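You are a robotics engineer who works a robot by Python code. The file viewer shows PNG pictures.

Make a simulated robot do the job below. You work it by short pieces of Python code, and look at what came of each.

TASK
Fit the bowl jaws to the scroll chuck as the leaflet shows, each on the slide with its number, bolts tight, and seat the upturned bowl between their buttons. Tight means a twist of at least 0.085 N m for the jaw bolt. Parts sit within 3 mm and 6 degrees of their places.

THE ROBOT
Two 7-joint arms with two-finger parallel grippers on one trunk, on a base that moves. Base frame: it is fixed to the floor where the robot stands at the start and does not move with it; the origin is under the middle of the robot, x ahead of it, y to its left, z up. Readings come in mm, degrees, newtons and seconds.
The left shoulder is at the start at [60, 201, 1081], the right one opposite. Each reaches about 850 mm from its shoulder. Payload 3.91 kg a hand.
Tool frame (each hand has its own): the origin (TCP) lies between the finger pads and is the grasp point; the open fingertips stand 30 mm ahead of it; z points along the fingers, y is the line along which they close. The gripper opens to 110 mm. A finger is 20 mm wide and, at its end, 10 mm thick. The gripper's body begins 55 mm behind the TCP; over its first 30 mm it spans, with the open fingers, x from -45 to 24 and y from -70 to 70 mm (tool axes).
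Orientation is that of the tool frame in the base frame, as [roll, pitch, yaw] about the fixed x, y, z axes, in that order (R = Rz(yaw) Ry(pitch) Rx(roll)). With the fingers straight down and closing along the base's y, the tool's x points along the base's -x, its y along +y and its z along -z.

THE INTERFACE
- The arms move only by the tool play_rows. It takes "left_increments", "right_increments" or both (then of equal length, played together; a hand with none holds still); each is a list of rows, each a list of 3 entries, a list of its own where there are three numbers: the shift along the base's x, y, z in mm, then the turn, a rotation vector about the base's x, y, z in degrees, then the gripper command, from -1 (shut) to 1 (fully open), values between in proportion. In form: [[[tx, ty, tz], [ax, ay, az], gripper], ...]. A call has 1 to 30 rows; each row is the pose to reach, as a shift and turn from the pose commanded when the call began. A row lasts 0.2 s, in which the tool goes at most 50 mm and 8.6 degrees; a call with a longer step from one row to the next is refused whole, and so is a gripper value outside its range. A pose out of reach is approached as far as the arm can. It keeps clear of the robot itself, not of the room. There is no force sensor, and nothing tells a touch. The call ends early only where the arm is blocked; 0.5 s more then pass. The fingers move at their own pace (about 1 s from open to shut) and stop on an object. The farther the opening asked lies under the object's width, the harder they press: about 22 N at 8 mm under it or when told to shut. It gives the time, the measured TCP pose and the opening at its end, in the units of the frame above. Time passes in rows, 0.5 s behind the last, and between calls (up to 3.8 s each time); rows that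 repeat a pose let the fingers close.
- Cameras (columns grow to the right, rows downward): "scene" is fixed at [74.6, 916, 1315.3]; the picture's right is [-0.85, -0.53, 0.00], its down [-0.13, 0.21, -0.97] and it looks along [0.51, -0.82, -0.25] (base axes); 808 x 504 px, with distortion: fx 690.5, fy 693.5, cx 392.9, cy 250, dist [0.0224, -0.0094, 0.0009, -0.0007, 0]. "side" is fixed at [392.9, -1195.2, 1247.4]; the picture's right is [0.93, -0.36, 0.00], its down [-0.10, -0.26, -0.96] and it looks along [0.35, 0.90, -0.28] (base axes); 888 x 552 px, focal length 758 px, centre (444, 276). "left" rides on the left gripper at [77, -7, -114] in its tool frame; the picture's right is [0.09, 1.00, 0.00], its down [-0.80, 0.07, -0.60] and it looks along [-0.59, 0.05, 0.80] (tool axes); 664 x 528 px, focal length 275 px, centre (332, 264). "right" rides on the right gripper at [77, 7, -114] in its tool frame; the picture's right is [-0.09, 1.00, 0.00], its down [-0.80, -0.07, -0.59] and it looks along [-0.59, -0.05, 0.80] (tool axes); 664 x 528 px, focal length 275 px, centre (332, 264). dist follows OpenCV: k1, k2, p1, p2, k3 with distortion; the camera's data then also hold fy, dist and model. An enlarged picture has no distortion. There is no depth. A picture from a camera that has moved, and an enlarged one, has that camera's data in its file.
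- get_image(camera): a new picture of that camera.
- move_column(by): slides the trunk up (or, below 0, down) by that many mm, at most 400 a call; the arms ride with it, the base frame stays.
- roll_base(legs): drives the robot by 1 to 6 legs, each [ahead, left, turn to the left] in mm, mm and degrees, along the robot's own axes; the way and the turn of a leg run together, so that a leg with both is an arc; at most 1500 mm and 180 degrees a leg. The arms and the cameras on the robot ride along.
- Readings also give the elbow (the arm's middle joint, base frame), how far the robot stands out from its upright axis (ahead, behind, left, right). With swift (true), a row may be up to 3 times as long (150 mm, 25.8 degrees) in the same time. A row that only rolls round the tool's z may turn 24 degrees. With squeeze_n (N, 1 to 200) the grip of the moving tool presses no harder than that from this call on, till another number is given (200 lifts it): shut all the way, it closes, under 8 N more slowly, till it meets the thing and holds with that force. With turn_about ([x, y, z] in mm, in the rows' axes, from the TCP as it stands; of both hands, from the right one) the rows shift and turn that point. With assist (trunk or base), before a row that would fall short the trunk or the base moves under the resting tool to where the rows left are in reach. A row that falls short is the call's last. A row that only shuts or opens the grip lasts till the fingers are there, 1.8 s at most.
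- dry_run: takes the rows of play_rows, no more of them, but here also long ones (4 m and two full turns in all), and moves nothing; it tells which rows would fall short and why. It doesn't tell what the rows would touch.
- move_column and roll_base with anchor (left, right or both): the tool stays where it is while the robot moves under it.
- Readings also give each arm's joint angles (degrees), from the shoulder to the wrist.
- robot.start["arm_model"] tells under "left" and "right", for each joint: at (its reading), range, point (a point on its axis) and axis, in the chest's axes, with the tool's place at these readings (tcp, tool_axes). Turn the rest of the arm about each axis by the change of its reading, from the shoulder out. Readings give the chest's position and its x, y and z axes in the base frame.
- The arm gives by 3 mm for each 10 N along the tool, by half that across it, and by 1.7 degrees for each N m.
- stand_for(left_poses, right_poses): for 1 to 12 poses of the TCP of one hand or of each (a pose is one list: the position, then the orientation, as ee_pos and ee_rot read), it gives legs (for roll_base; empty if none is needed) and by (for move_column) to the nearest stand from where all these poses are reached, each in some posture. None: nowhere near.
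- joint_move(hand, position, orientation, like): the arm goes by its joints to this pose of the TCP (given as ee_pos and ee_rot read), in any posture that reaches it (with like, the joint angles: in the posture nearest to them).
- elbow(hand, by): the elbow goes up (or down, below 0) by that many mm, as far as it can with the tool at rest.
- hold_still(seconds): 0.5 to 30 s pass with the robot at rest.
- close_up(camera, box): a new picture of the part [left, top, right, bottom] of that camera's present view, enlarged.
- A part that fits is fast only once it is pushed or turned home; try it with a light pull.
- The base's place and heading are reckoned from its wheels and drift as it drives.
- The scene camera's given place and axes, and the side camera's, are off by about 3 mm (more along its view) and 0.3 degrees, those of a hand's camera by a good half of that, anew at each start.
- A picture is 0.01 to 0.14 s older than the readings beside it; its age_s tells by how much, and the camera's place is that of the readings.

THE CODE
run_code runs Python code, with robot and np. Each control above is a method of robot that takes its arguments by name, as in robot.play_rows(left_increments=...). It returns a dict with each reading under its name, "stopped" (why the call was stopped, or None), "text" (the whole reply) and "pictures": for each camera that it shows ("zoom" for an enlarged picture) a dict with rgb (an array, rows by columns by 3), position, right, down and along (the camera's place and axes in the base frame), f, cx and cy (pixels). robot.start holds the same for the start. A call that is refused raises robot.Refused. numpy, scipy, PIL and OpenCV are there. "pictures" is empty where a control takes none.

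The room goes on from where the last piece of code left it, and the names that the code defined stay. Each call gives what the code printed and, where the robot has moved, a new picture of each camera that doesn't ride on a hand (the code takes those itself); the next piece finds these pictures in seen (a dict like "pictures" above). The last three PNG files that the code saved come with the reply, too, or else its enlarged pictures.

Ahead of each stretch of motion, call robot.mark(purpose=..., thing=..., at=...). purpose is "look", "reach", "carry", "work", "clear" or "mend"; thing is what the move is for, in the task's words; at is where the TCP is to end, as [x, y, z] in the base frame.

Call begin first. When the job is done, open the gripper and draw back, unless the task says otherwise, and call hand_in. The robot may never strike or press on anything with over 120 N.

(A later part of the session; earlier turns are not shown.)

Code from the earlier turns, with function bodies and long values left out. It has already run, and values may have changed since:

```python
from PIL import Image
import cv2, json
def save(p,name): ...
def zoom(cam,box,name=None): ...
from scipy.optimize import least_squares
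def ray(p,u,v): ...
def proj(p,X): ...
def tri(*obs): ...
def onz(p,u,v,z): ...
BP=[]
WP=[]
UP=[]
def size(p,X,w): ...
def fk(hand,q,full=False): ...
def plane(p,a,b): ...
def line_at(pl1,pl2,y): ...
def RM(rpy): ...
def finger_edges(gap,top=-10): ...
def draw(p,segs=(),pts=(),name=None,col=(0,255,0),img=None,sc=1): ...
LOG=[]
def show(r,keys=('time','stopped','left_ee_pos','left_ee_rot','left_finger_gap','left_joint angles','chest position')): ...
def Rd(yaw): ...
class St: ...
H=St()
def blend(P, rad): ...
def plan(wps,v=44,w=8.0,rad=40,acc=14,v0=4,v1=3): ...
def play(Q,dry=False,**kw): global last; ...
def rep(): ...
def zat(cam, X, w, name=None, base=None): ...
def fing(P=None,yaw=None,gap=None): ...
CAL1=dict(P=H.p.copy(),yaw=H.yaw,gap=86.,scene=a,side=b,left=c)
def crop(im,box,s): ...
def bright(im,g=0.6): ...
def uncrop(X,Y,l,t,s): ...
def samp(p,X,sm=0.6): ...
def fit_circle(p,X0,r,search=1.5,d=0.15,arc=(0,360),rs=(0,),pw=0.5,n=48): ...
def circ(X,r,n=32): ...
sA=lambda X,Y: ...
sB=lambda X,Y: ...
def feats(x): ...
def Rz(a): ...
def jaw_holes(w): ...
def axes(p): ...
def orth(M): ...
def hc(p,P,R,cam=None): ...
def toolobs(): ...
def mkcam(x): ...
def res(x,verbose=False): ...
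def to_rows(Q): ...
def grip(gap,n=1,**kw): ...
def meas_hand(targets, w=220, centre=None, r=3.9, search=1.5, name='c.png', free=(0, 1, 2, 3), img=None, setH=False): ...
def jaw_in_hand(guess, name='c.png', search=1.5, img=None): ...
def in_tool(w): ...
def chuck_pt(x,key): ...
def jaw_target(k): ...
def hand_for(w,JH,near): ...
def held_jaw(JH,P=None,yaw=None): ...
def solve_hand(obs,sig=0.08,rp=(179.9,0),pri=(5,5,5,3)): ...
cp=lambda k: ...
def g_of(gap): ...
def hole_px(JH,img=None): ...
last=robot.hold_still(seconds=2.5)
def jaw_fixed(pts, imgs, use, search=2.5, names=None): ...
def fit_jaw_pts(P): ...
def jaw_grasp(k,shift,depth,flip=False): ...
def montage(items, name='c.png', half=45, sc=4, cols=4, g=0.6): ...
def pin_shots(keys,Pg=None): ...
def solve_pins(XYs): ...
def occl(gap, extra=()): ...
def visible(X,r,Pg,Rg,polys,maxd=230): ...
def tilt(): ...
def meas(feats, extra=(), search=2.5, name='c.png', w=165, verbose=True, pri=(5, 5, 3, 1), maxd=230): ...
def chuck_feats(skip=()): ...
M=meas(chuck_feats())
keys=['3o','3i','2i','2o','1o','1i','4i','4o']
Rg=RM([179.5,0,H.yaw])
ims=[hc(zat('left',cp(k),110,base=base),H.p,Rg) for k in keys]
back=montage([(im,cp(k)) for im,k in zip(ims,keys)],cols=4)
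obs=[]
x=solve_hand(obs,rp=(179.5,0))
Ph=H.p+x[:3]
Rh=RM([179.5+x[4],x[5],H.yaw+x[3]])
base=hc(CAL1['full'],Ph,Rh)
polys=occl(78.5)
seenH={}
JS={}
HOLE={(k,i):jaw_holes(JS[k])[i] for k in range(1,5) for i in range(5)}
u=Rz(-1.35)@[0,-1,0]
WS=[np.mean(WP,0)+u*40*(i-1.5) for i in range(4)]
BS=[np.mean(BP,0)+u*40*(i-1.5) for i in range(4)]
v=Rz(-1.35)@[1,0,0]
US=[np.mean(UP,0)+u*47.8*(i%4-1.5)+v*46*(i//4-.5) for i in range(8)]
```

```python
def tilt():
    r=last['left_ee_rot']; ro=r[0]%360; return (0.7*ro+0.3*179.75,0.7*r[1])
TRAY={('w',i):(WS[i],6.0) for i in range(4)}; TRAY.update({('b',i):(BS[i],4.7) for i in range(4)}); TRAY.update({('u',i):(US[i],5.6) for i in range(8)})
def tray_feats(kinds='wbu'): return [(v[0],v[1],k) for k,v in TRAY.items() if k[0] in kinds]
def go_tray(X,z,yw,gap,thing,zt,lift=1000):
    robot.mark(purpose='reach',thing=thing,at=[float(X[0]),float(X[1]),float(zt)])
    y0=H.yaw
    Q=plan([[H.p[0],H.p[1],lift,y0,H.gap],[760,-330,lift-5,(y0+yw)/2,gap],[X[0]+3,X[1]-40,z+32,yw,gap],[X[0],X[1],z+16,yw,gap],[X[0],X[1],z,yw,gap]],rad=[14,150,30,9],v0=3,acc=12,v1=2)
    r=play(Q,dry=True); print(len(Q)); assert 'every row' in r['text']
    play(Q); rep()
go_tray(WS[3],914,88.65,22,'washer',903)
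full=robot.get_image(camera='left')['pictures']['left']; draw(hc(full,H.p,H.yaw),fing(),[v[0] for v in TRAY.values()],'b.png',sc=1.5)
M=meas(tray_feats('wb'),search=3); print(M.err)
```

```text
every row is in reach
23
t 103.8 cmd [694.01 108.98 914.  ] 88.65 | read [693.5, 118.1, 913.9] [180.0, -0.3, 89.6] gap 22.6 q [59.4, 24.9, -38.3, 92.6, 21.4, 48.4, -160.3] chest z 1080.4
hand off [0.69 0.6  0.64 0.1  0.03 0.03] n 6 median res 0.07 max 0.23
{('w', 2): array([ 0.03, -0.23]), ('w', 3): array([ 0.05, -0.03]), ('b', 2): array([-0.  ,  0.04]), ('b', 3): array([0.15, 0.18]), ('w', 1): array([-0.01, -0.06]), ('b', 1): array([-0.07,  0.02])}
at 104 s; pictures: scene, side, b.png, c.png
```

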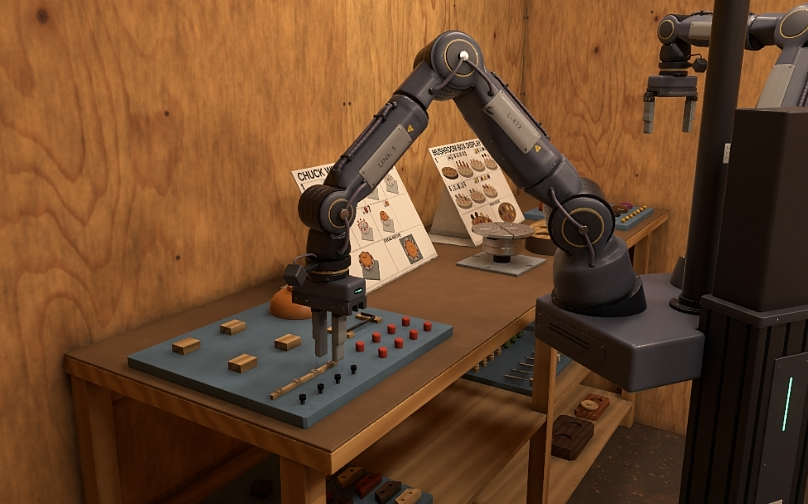

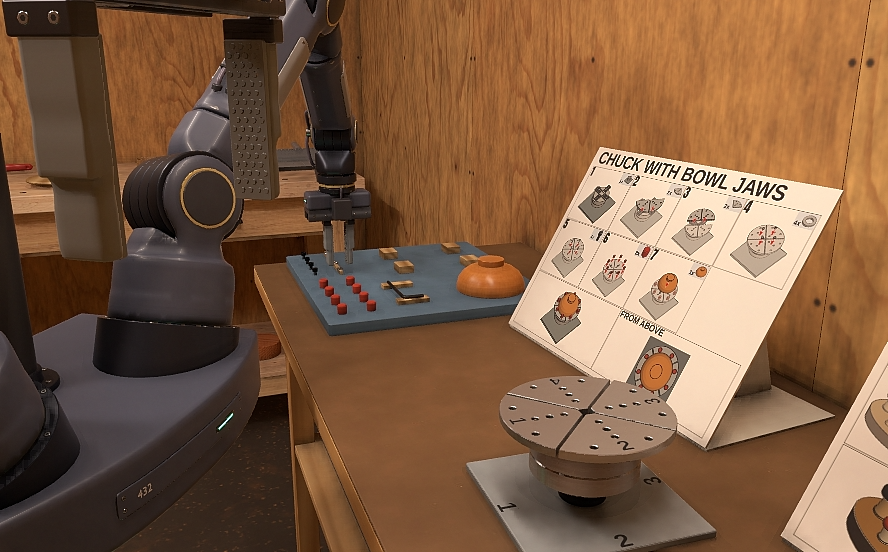

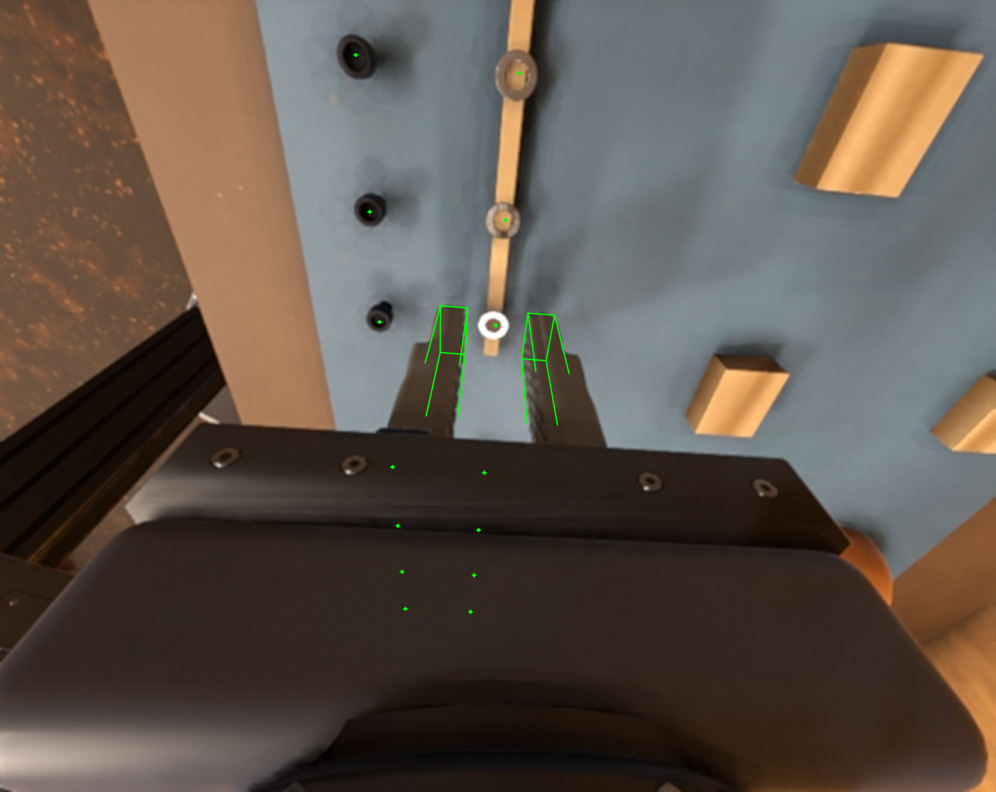

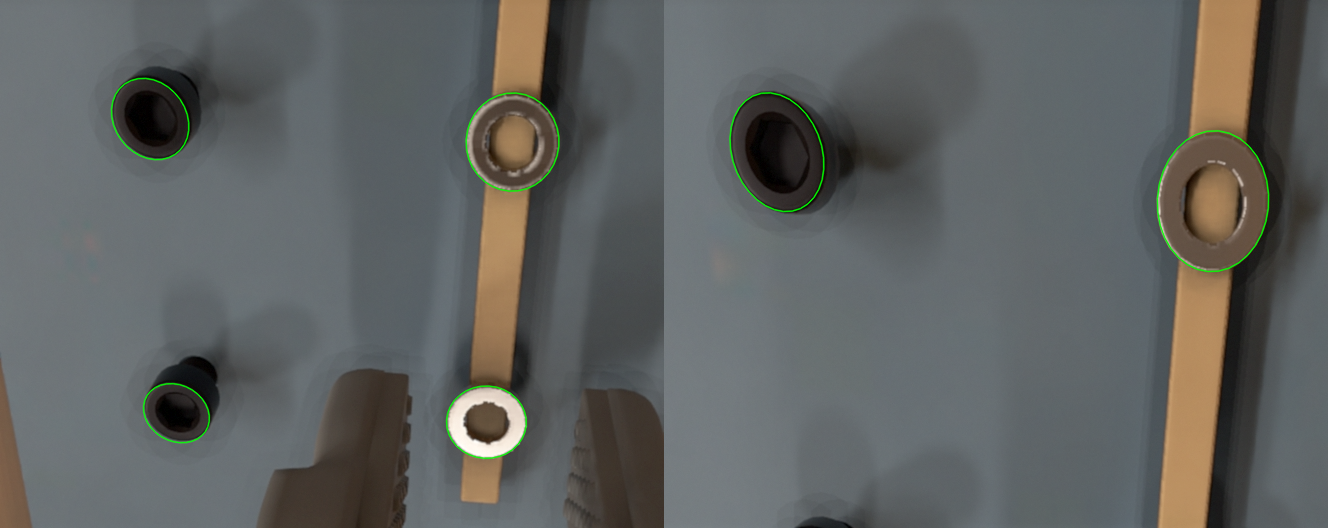

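```python
def adopt(M): H.p=M.P.copy(); H.yaw=M.yaw
def down(X,z,yw=None,gap=None,v=6,up=None):
    yw=H.yaw if yw is None else yw; gap=H.gap if gap is None else gap
    up=(H.p[2]-z)*0.65 if up is None else up
    return plan([[X[0],X[1],z+up,yw,gap],[X[0],X[1],z,yw,gap]],v=v,acc=4,rad=1.5,v0=2.5,v1=1.5)
adopt(M); X=WS[3]
play(down(X,903.4,88.65)); rep()
M=meas(tray_feats('wb'),search=1.5)
a=zat('scene',X+[0,0,8],135); b=zat('side',X+[0,0,8],148)
A_=draw(a,fing(M.P,M.yaw),[X],sc=3); B_=draw(b,fing(M.P,M.yaw),[X],sc=3)
Image.fromarray(bright(np.hstack([A_[500:1000,900:1500],B_[580:1080,1030:1630]]),.7)).save('a.png')
```

```text
t 104.7 cmd [694.01 108.98 903.4 ] 88.65 | read [690.9, 117.3, 903.8] [180.0, -0.3, 89.6] gap 22.6 q [60.2, 25.9, -37.5, 93.3, 22.3, 46.8, -161.0] chest z 1080.4
hand off [-0.96 -0.86  0.28  0.08  0.02  0.02] n 6 median res 0.1 max 0.17
at 105 s; pictures: scene, side, c.png, a.png
```

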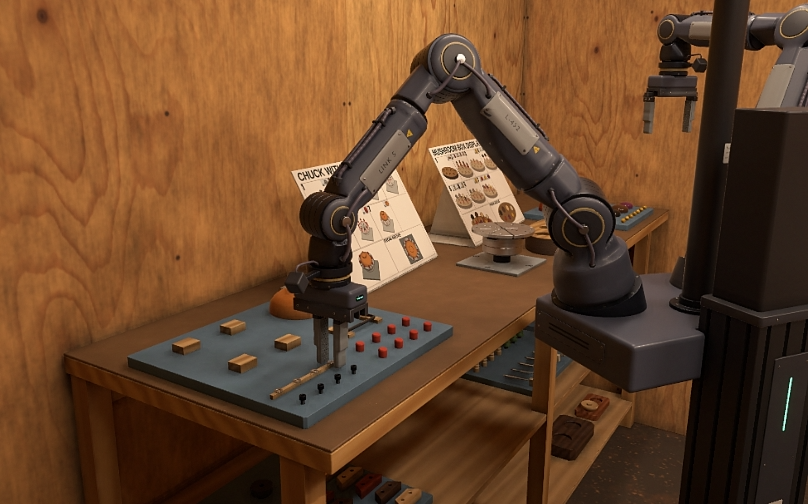

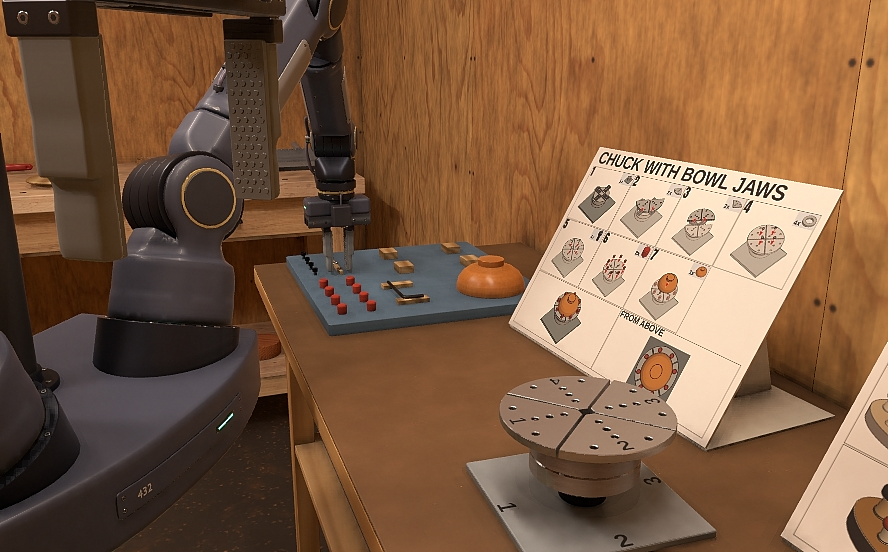

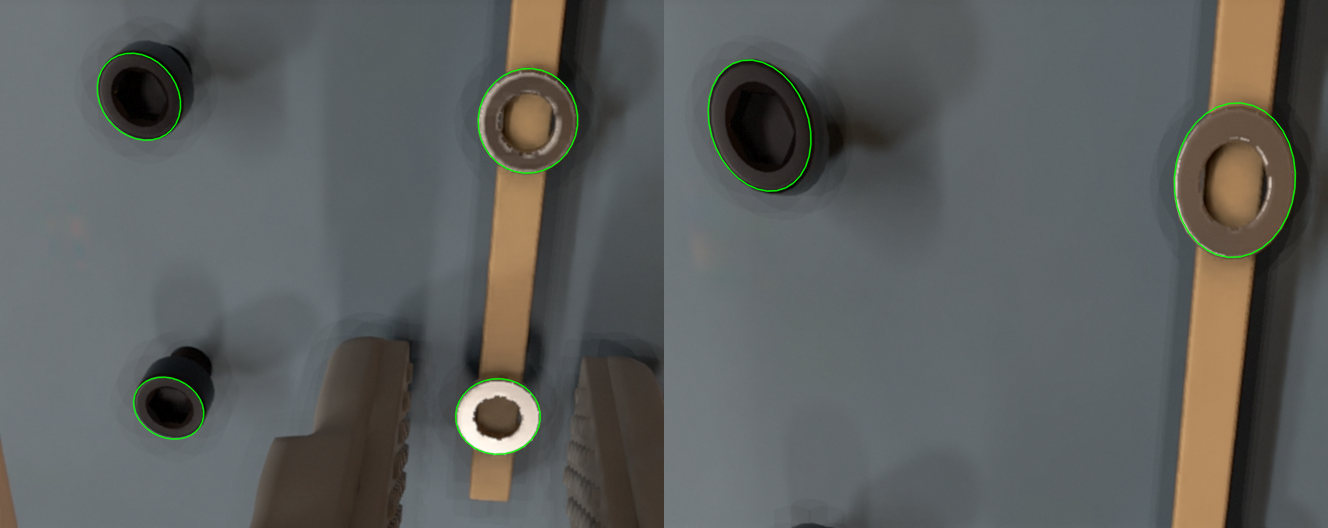

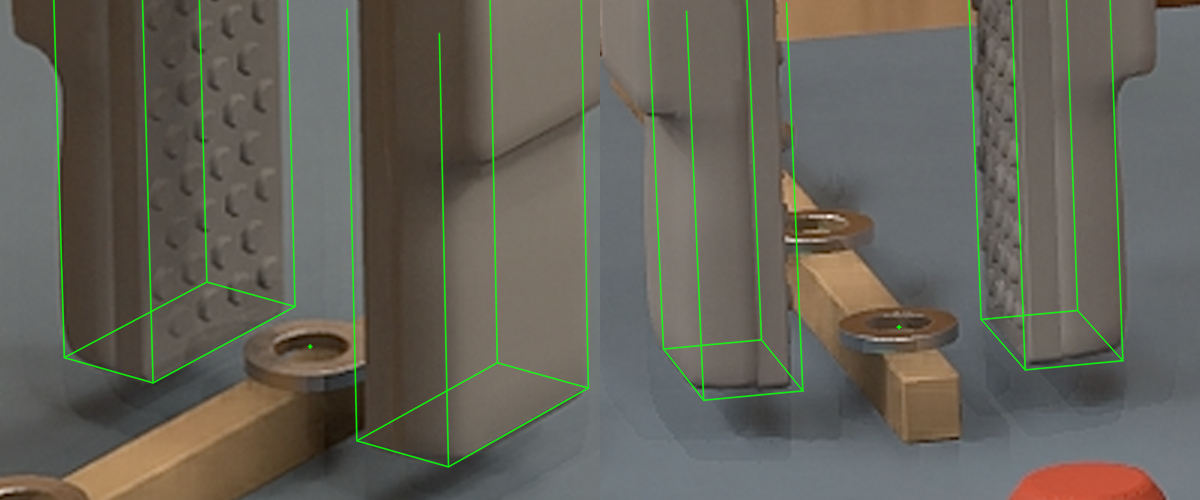

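```python
adopt(M)
play([[X[0]-.3,X[1]-.5,903.0,H.yaw,22],[X[0]-.3,X[1]-.5,903.0,H.yaw,0]],squeeze_n=8); rep()
del TRAY['w',3]
WB=[270,170,380,257]
def toolcam(img): return hc(img,np.zeros(3),180.)
Rt=Rd(180.)
def in_hand(z,r,guess=(0,0),search=2.5,name='b.png',img=None,arc=(0,360),rs=(0,)):
    img=img or zoom('left',WB); q=toolcam(img)
    cc,rr,ss=fit_circle(q,Rt@[guess[0],guess[1],z],r,search=search,arc=arc,rs=rs)
    if name: Image.fromarray(bright(draw(q,circ(cc,rr)),.7)).save(name)
    return Rt.T@cc,rr
M=meas(tray_feats('wb'),search=1.5,name=None)
zw=M.P[2]-X[2]; WH,_=in_hand(zw,6.0); print(WH)
b=zat('side',X+[0,0,8],148); Image.fromarray(bright(crop(b['rgb'],(343,193,543,360),4),.7)).save('a.png')
```

```text
t 106.4 cmd [693.71 108.48 903.  ] 88.73 | read [691.4, 117.5, 902.8] [179.8, 0.0, 89.6] gap 11.4 q [60.5, 26.0, -37.2, 93.3, 22.6, 46.8, -161.2] chest z 1080.4
hand off [ 0.16 -0.5   0.02 -0.02  0.01  0.05] n 5 median res 0.06 max 0.23
[ 0.42 -0.18 26.76]
at 106 s; pictures: scene, side, b.png, a.png
```

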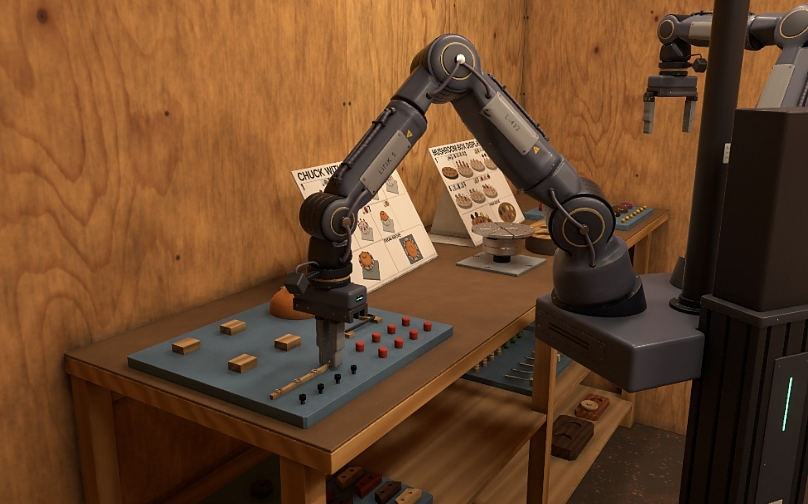

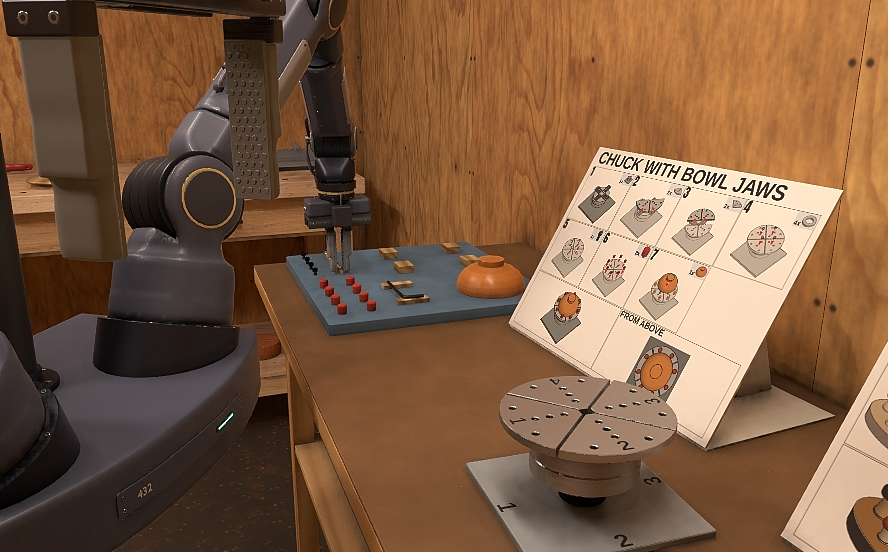

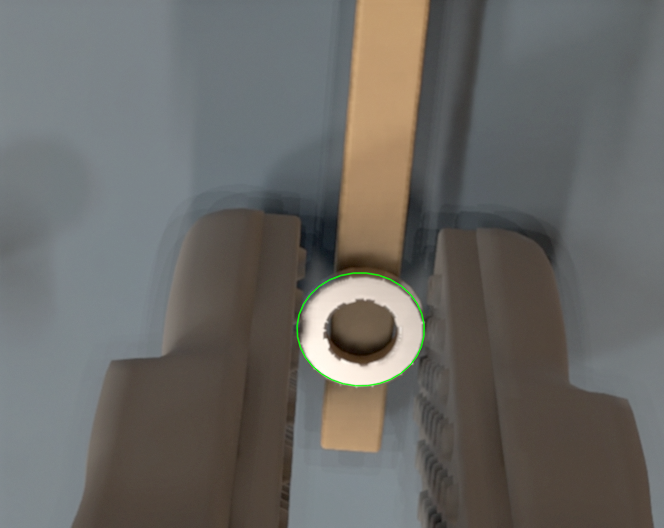

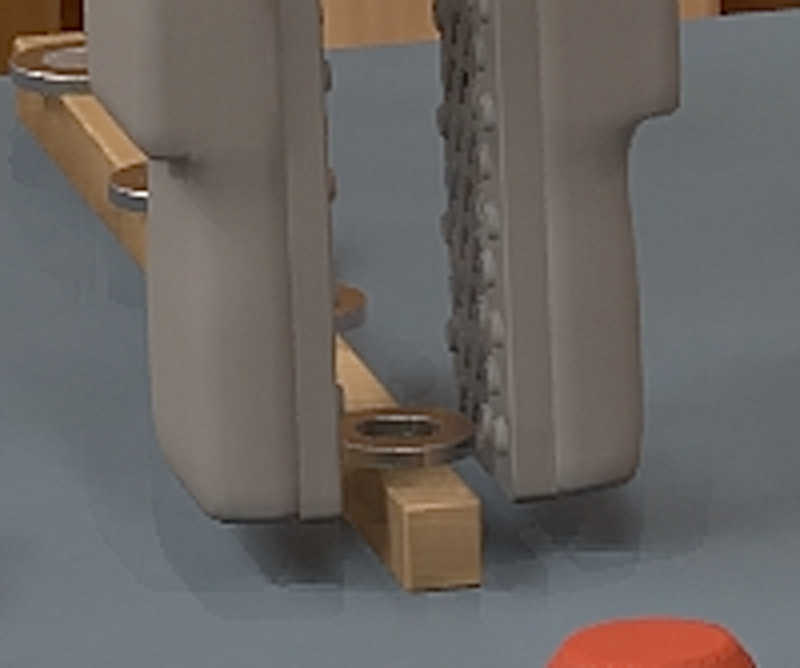

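```python
adopt(M)
BH={k:(cp(f'{k}h')*[1,1,0]+HOLE[k,1]*[1,1,0])/2+[0,0,941.04] for k in range(1,5)}
def go_chuck(X,z,yw,thing,zt,v=40,lift=945,high=995,mid=(765,-300),w=8.0):
    robot.mark(purpose='carry',thing=thing,at=[float(X[0]),float(X[1]),float(zt)])
    y0=H.yaw; g=H.gap; f=(H.p[1]-mid[1])/(H.p[1]-X[1])
    Q=plan([[H.p[0],H.p[1],lift,y0,g],[mid[0],mid[1],high,y0+(yw-y0)*f,g],[X[0],X[1],high+3,yw,g],[X[0],X[1],z,yw,g]],rad=[18,150,10],v=v,w=w,v0=3,acc=11,v1=2)
    r=play(Q,dry=True); print(len(Q)); assert 'every row' in r['text'] and len(Q)<=30
    play(Q); rep()
def target(X,part,yw): return X-Rd(yw)@[part[0],part[1],0]
def disc(c,r,h): return [[c[0]+r*np.cos(t),c[1]+r*np.sin(t),c[2]+dz] for t in np.linspace(0,6.28,12) for dz in (0,h)]
T=target(BH[1],WH,237)
go_chuck(T,978,237,'washer',971.5,v=42)
WH2,_=in_hand(WH[2],6.0,WH[:2]); print(WH2)
M=meas(chuck_feats(),extra=[disc(WH,6,1.6)])
```

```text
every row is in reach
25
t 112.3 cmd [ 699.46 -660.8   978.  ] 237.0 | read [708.6, -650.2, 976.1] [179.7, -0.2, -122.3] gap 11.3 q [-45.7, 54.6, -37.8, 78.5, 13.0, 61.5, 104.4] chest z 1080.7
[ 0.06 -0.   26.76]
hand off [ 0.23  2.23 -1.95 -0.34  0.01 -0.08] n 10 median res 0.09 max 0.19
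at 112 s; pictures: scene, side, b.png, c.png
```

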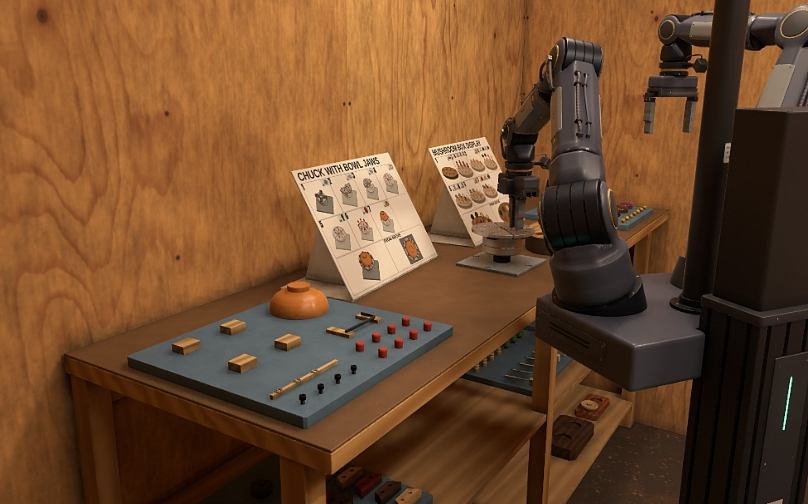

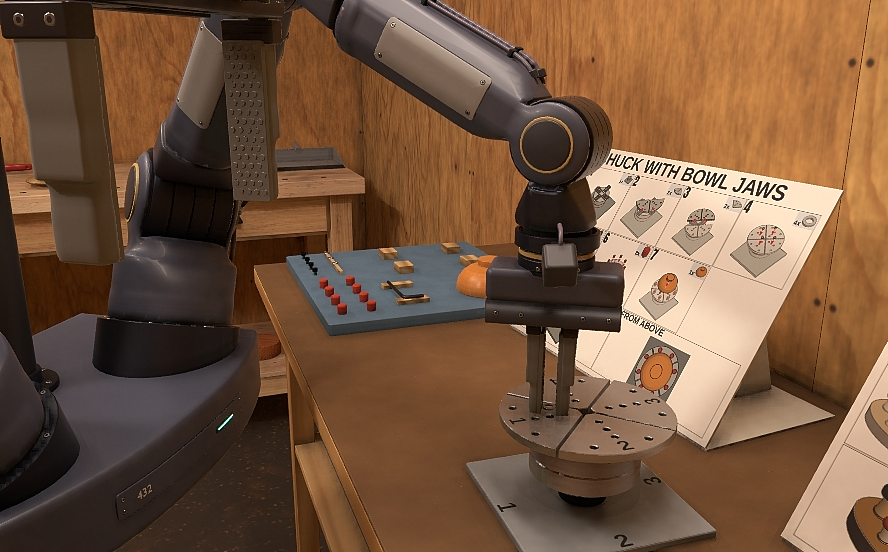

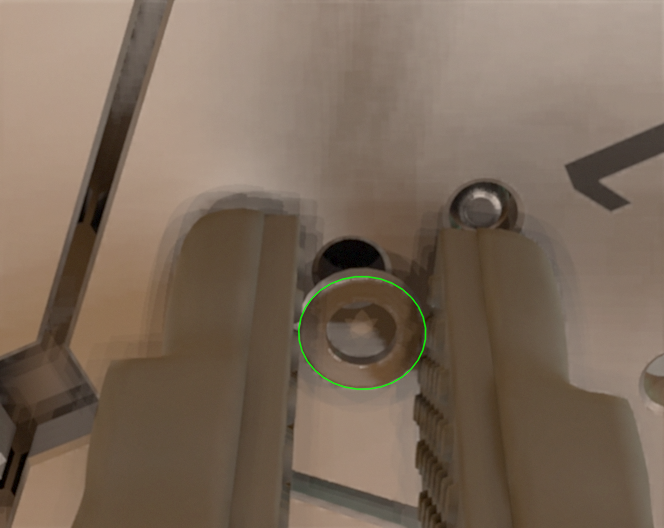

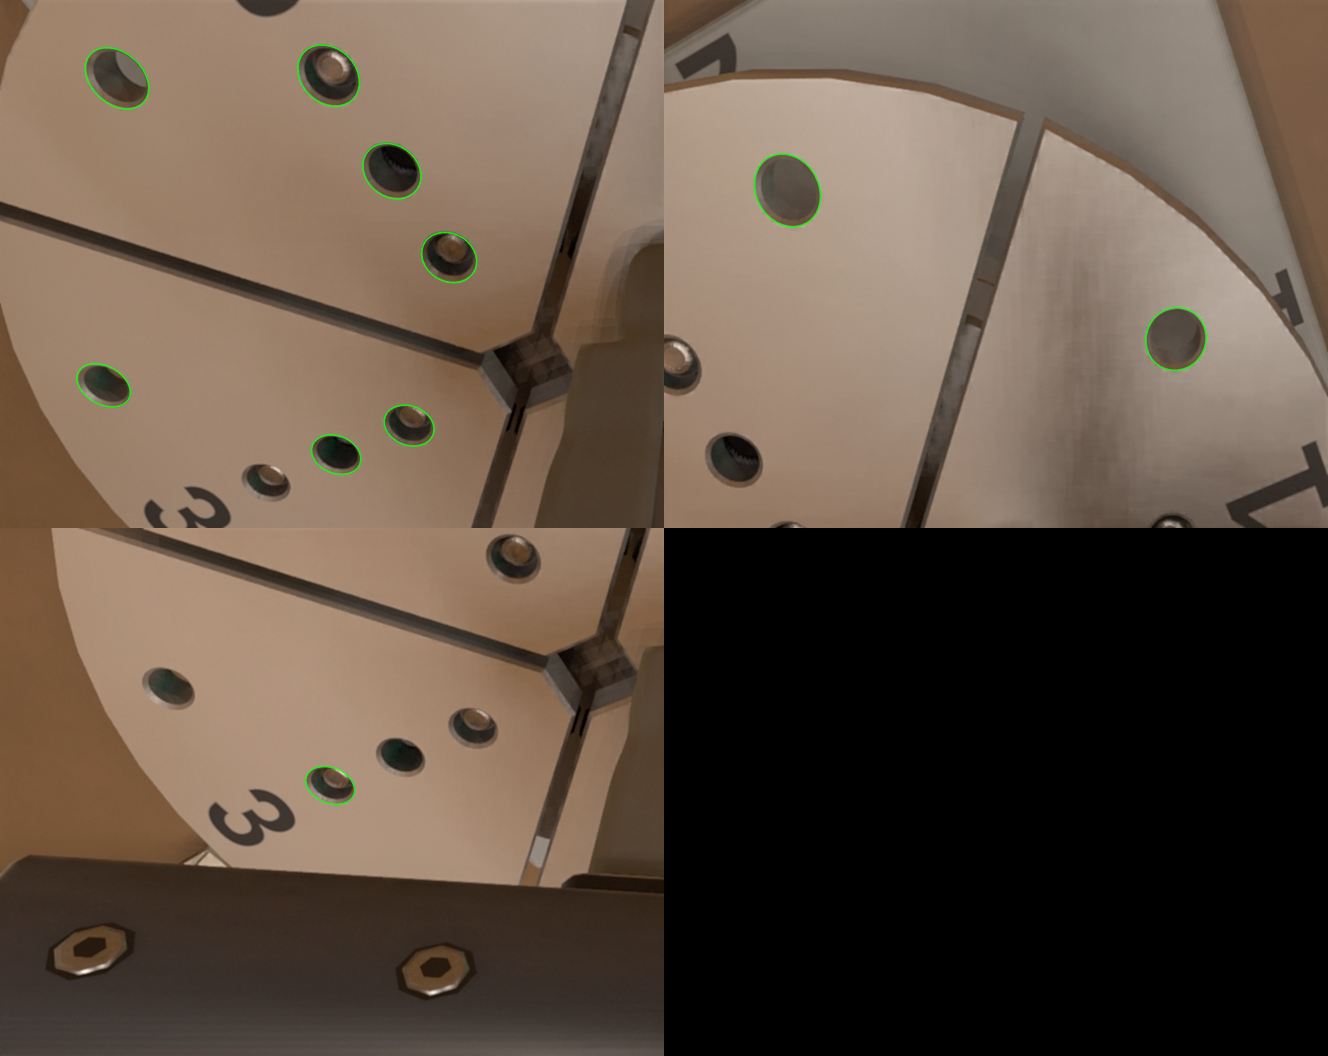

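```python
adopt(M); WH=np.array([0.2,-0.1,WH[2]]); T=target(BH[1],WH,H.yaw)
play(down(T,971.3)); rep()
M=meas(chuck_feats(),extra=[disc(WH,6,1.6)],name=None,search=1.5)
print('washer off',M.P+M.R@WH-BH[1])
b=zat('side',BH[1],148); Image.fromarray(bright(crop(b['rgb'],(343,193,543,360),4),.7)).save('a.png')
in_hand(WH[2],6.0,WH[:2])
```

```text
t 113.2 cmd [ 699.41 -661.03  971.3 ] 236.66 | read [708.3, -654.3, 972.5] [179.7, -0.2, -122.3] gap 11.3 q [-45.5, 55.3, -37.6, 78.1, 13.2, 61.2, 104.5] chest z 1080.7
hand off [ 0.85 -0.02  0.83  0.04  0.02 -0.1 ] n 10 median res 0.08 max 0.2
washer off [ 0.69 -0.05  4.32]
at 113 s; pictures: scene, side, a.png, b.png
```

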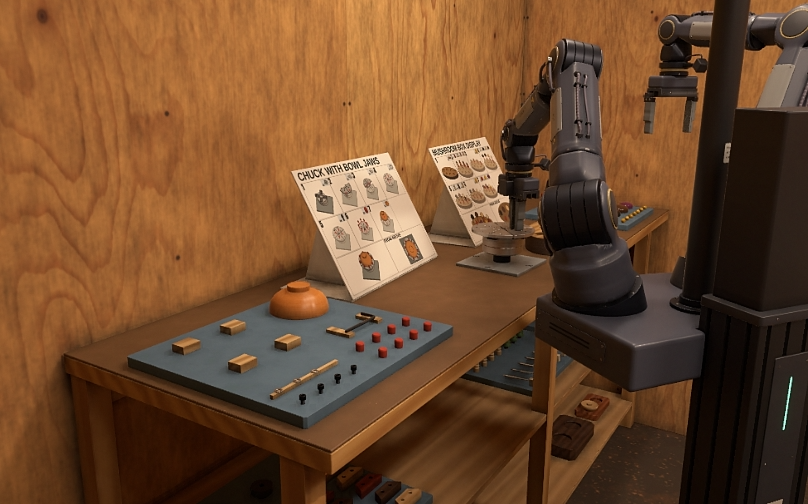

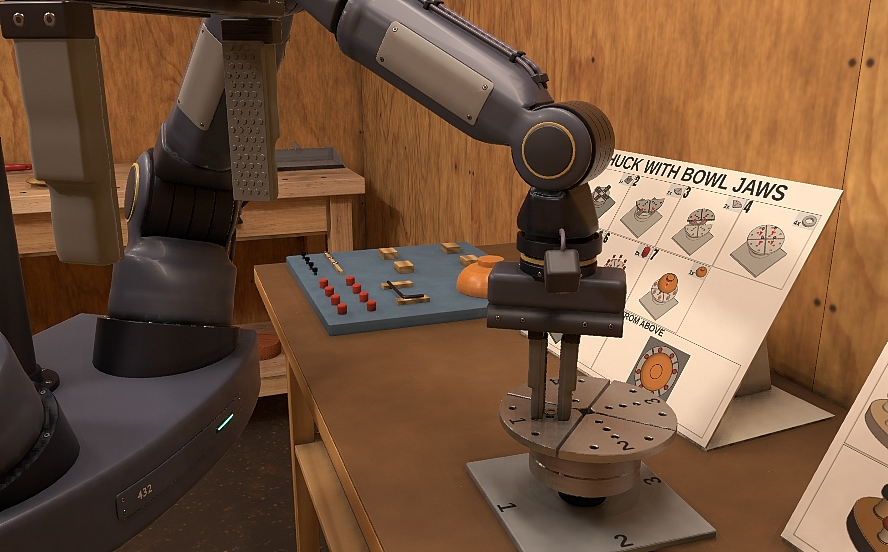

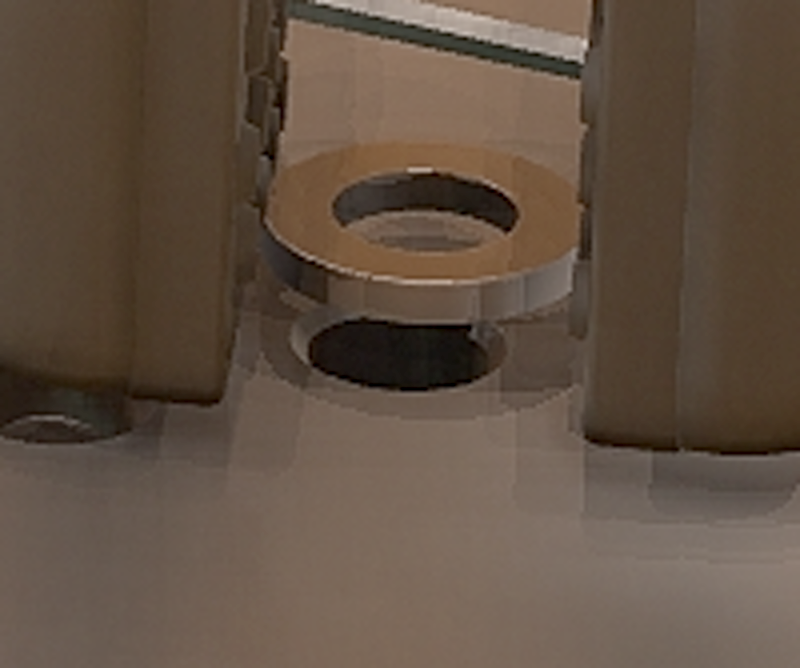

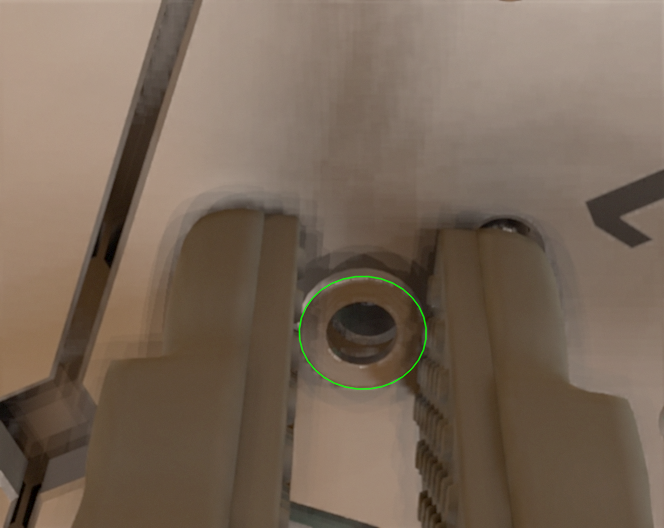

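```python
adopt(M)
play([[T[0]-0.2,T[1],970.7,H.yaw,0]]); 
M=meas(chuck_feats(),extra=[disc(WH,6,1.6)],name=None,search=1.5); print('washer off',M.P+M.R@WH-BH[1])
robot.mark(purpose='clear',thing='washer',at=[float(T[0]),float(T[1]),1000])
grip(20); rep()
def washer_at(k,name='b.png'):
    M=meas(chuck_feats([(j,1) for j in range(1,5)]),name=None,search=1.5,verbose=False)
    X=BH[k]+[0,0,1.6]; q=hc(zat('left',X,110,base=hc(CAL1['full'],M.P,M.R)),M.P,M.R)
    c1,_,_=fit_circle(q,X,3.3,search=2.5); c2,_,_=fit_circle(q,X,5.9,search=2.5)
    b=zat('side',X,148); c3,_,_=fit_circle(b,c2,5.9,search=2.0,d=0.25)
    print('washer',k,'off: inner',c1-X,'outer',c2-X,'side cam',c3-X)
    im=np.hstack([draw(q,circ(c2,5.9))[100:428,132:532],crop(draw(b,circ(c3,5.9)),(344,194,544,358),2)])
    Image.fromarray(bright(im,.7)).save(name); return M,c2
M,c=washer_at(1)
```

```text
hand off [ 0.14 -0.    0.02  0.02  0.02 -0.05] n 10 median res 0.07 max 0.24
washer off [-0.13 -0.06  2.92]
t 114.4 cmd [ 699.21 -661.03  970.7 ] 236.7 | read [707.0, -654.4, 972.1] [179.5, 0.1, -122.2] gap 20.3 q [-45.6, 55.5, -37.6, 78.1, 13.1, 61.5, 104.7] chest z 1080.7
washer 1 off: inner [-1.32 -0.03  0.  ] outer [-1.32 -0.03  0.  ] side cam [-1.48 -0.13  0.  ]
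at 114 s; pictures: scene, side, b.png
```

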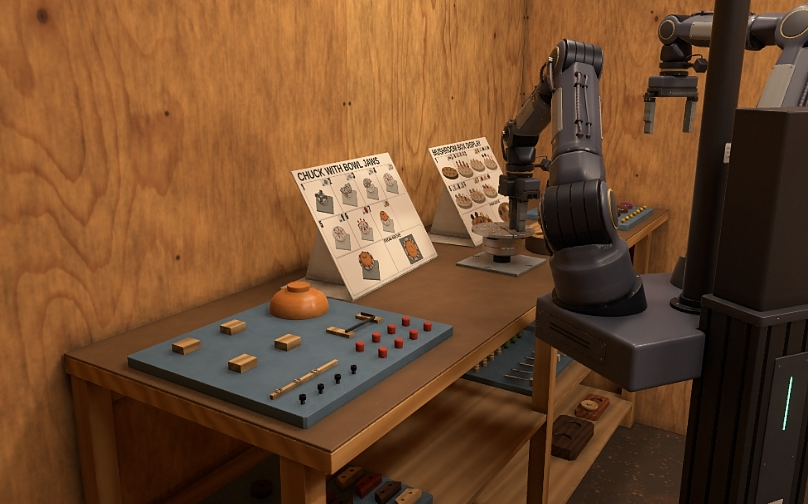

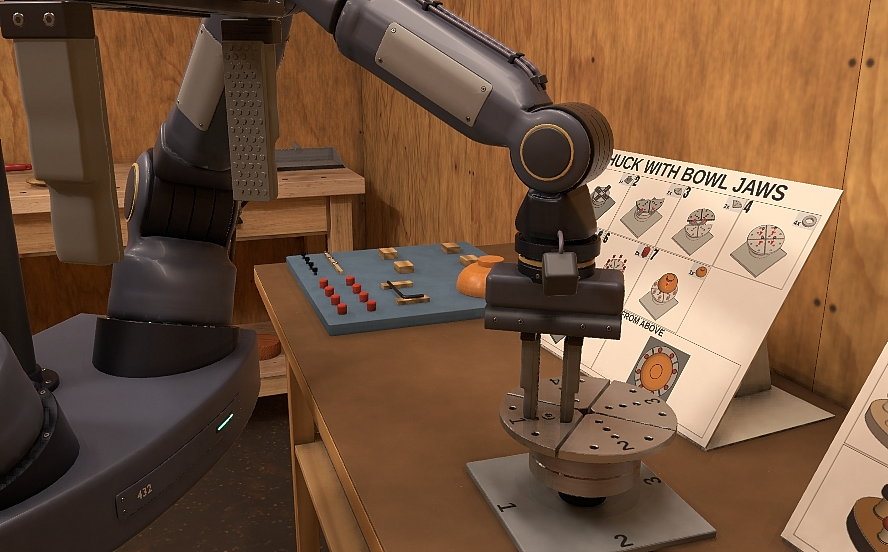

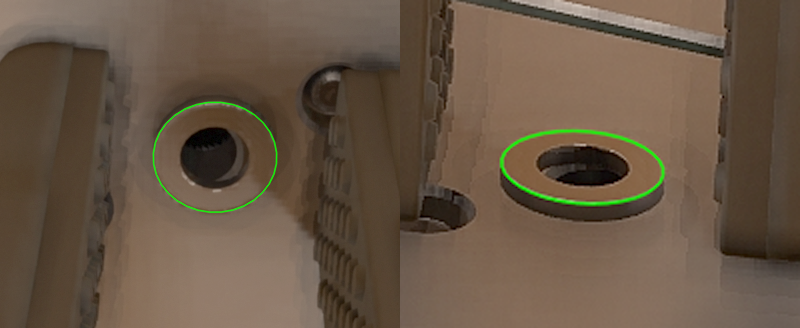

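```python
print(M.x,M.P,H.p); WA={1:c}
for l in LOG[-4:]: print(l[0],l[3]['time'],l[3]['left_ee_pos'],l[3]['left_ee_rot'],l[3]['left_joint angles'],l[3]['chest position'],l[3]['right_ee_pos'])
```

```text
[-0.94  0.31  0.08 -0.02  0.02 -0.01] [ 698.27 -660.72  970.78] [ 699.21 -661.03  970.7 ]
[ 699.46 -660.8   978.  ] 112.3 [708.6, -650.2, 976.1] [179.7, -0.2, -122.3] [-45.7, 54.6, -37.8, 78.5, 13.0, 61.5, 104.4] [265.4, -377.6, 1080.7] [418.1, -860.6, 1209.3]
[ 699.41 -661.03  971.3 ] 113.2 [708.3, -654.3, 972.5] [179.7, -0.2, -122.3] [-45.5, 55.3, -37.6, 78.1, 13.2, 61.2, 104.5] [265.4, -377.6, 1080.7] [418.0, -860.6, 1209.2]
[ 699.21 -661.03  970.7 ] 113.6 [707.6, -653.9, 971.1] [-180.0, -0.2, -122.3] [-45.6, 55.3, -37.6, 78.4, 13.2, 60.8, 104.5] [265.3, -377.5, 1080.8] [418.0, -860.5, 1209.3]
[ 699.21 -661.03  970.7 ] 114.4 [707.0, -654.4, 972.1] [179.5, 0.1, -122.2] [-45.6, 55.5, -37.6, 78.1, 13.1, 61.5, 104.7] [265.1, -377.4, 1080.7] [417.9, -860.5, 1209.2]
at 114 s; pictures: none, as the robot has not moved
```

```python
adopt(M); X=WS[2]
go_tray(X,913,268.65,22,'washer',903)
M=meas(tray_feats('wb'),search=3,name=None)
last=robot.hold_still(seconds=0.5); rep()
M=meas(tray_feats('wbu'),search=3); print(M.err)
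M=meas(tray_feats('wb'),search=3,name=None)
```

```text
every row is in reach
24
t 120.3 cmd [694.95 148.97 913.  ] 268.65 | read [692.2, 155.4, 914.4] [179.8, -0.2, -90.4] gap 21.5 q [57.5, 33.0, -50.4, 84.5, 33.9, 56.3, 10.1] chest z 1080.2
hand off [ 0.35 -2.15  1.87 -0.07 -0.01 -0.  ] n 4 median res 0.05 max 0.1
t 120.8 cmd [694.95 148.97 913.  ] 268.65 | read [692.0, 155.5, 914.5] [179.8, -0.2, -90.4] gap 21.5 q [57.5, 33.0, -50.4, 84.5, 33.8, 56.3, 10.1] chest z 1080.2
hand off [ 0.14 -2.    1.85 -0.04 -0.01  0.  ] n 4 median res 0.05 max 0.12
{('w', 2): array([ 0.02, -0.01]), ('b', 2): array([ 0.03, -0.12]), ('b', 3): array([-0.02,  0.04]), ('w', 1): array([-0.01,  0.05])}
hand off [ 0.15 -2.02  1.9  -0.03 -0.02 -0.  ] n 4 median res 0.05 max 0.1
at 121 s; pictures: scene, side, c.png
```

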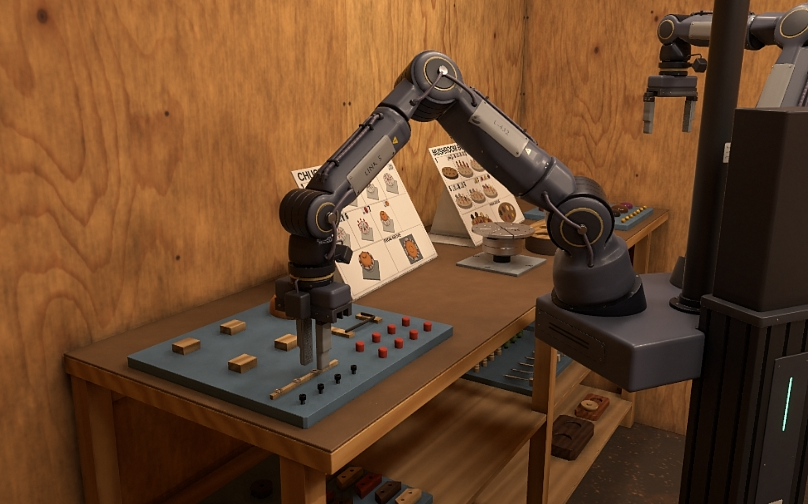

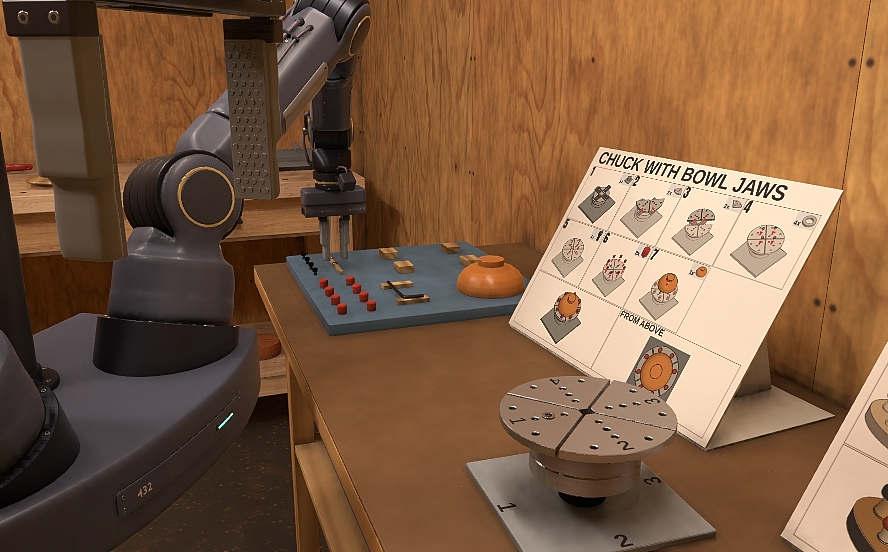

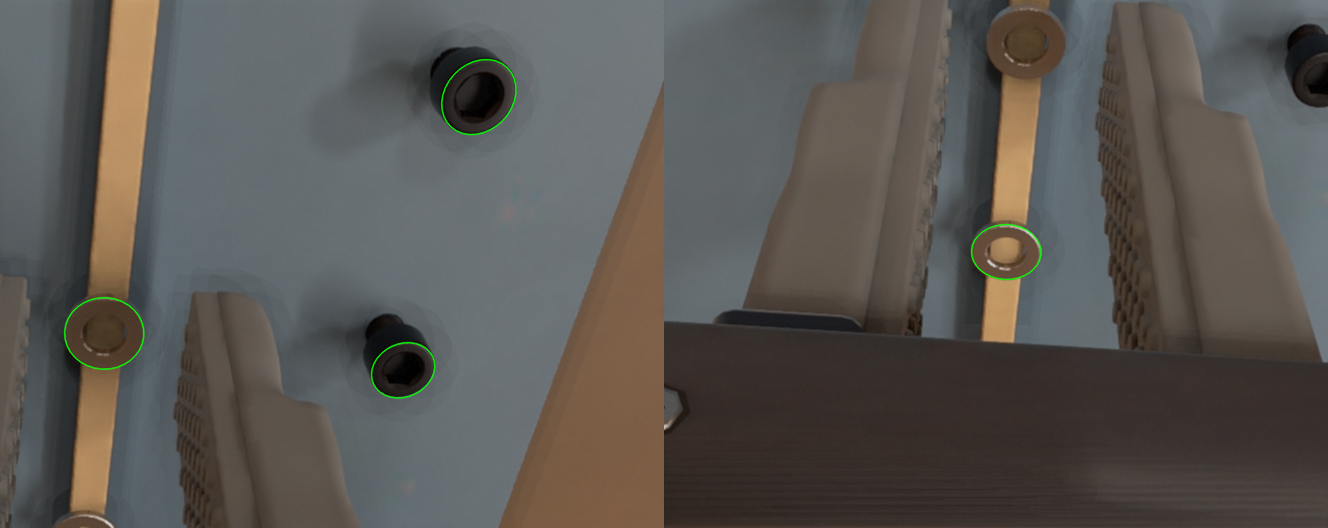

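```python
def pick_washer(i,M):
    global WH
    adopt(M); X=WS[i]
    play(down(X,903.0,268.65)); 
    M=meas(tray_feats('wb'),search=1.8,name=None); adopt(M)
    z=min(H.p[2],903.2)
    if H.p[2]>903.8 or H.p[2]<902.0: rows=[[X[0],X[1],903.0,H.yaw,H.gap],[X[0],X[1],903.0,H.yaw,0]]
    else: rows=[[*H.p,H.yaw,0]]
    play(rows,squeeze_n=8); rep(); del TRAY['w',i]
    M=meas(tray_feats('wb'),search=1.5,name=None); adopt(M)
    WH,_=in_hand(M.P[2]-X[2],6.0); print('in hand',WH)
    b=zat('side',X+[0,0,8],148); Image.fromarray(bright(crop(b['rgb'],(343,193,543,360),3),.7)).save('a.png')
pick_washer(2,M)
```

```text
hand off [-1.11 -0.03 -0.96  0.04 -0.02 -0.01] n 4 median res 0.06 max 0.11
t 123.3 cmd [693.84 148.94 902.04] 268.69 | read [691.1, 159.0, 901.3] [179.8, -0.2, -90.4] gap 11.6 q [58.7, 34.2, -49.4, 84.8, 35.0, 54.9, 9.1] chest z 1080.2
hand off [-0.36 -0.26  1.29  0.08 -0.    0.  ] n 2 median res 0.01 max 0.01
in hand [-1.17  0.06 27.07]
at 123 s; pictures: scene, side, b.png, a.png
```

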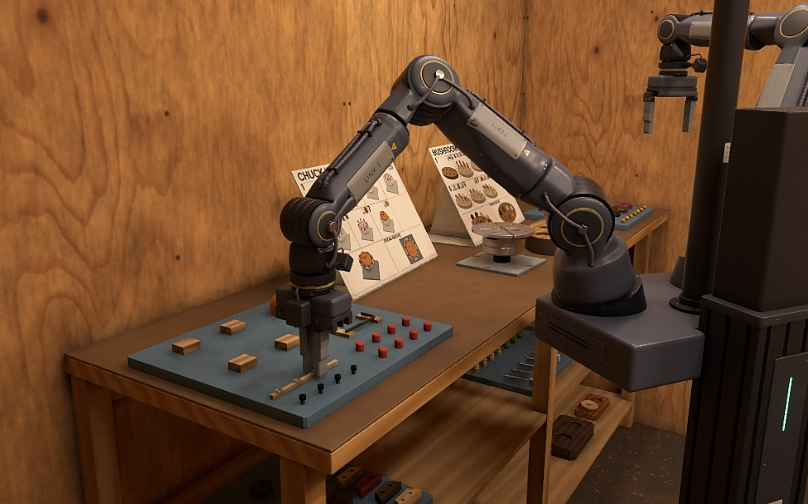

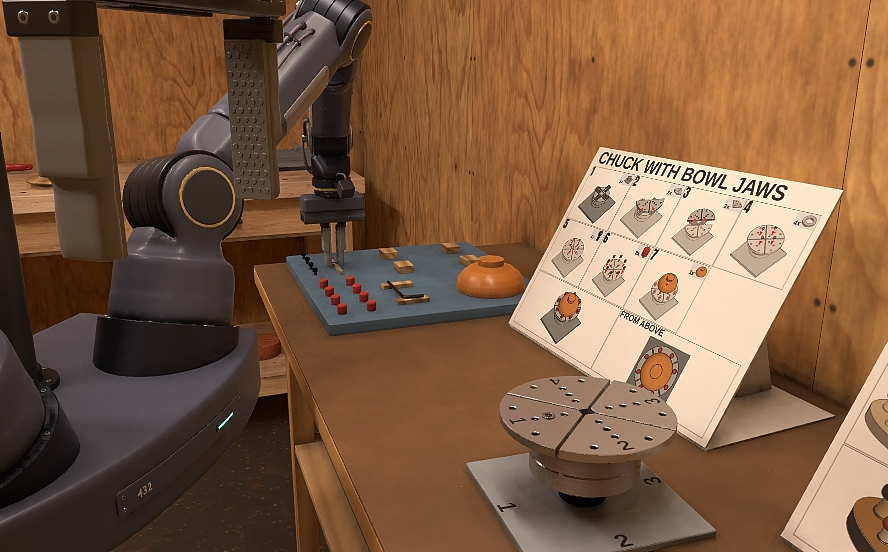

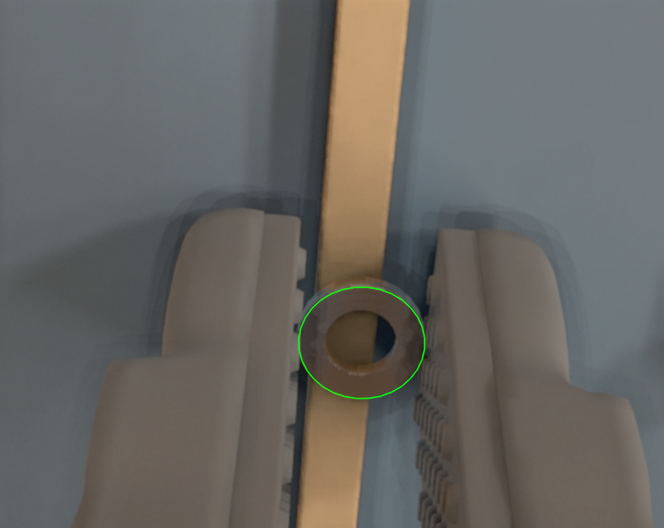

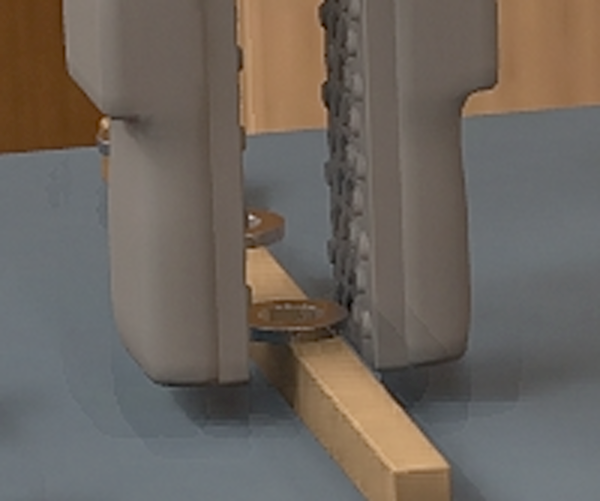

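```python
def sidec(X,w=148):
    q=dict(zat('side',X,w)); q['position']=q['position']+0.42*q['down']-0.2*q['right']; return q
def held3d(M,guess,r,name='b.png',search=2.0,rh=None):
    X=M.P+M.R@guess; h=hc(zoom('left',WB),M.P,M.R); b=sidec(X)
    for it in range(2):
        c1,_,_=fit_circle(h,X,rh or r,search=search if it==0 else .8); c2,_,_=fit_circle(b,X,r,search=search*1.6 if it==0 else 1,d=0.2)
        X,e=tri((h,*proj(h,c1)),(b,*proj(b,c2)))
    im=np.hstack([draw(h,circ(X,r))[150:478,160:560],crop(draw(b,circ(X,r)),(344,194,544,358),2)])
    if name: Image.fromarray(bright(im,.7)).save(name)
    t=M.R.T@(X-M.P); print('held part in tool',t,'miss',e); return t
SKIP=[(1,1)]
WH=np.array([-0.6,0,26.0])
T=target(BH[2],WH,237)
go_chuck(T+[0,-1,1],978,237,'washer',971,v=42)
M=meas(chuck_feats(SKIP),extra=[disc(WH,6,1.6)],name=None,search=3)
WH=held3d(M,WH,5.9)
```

```text
every row is in reach
27
t 130.0 cmd [ 732.65 -700.87  978.  ] 237.0 | read [743.5, -691.8, 977.4] [179.8, 0.1, -122.2] gap 11.5 q [-40.3, 62.0, -36.6, 62.8, 13.8, 68.5, 105.0] chest z 1081.1
hand off [ 1.37  1.94 -2.62 -0.16 -0.02 -0.02] n 6 median res 0.1 max 0.19
held part in tool [-0.47 -0.23 26.1 ] miss [0.11, 0.11]
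at 130 s; pictures: scene, side, b.png
```

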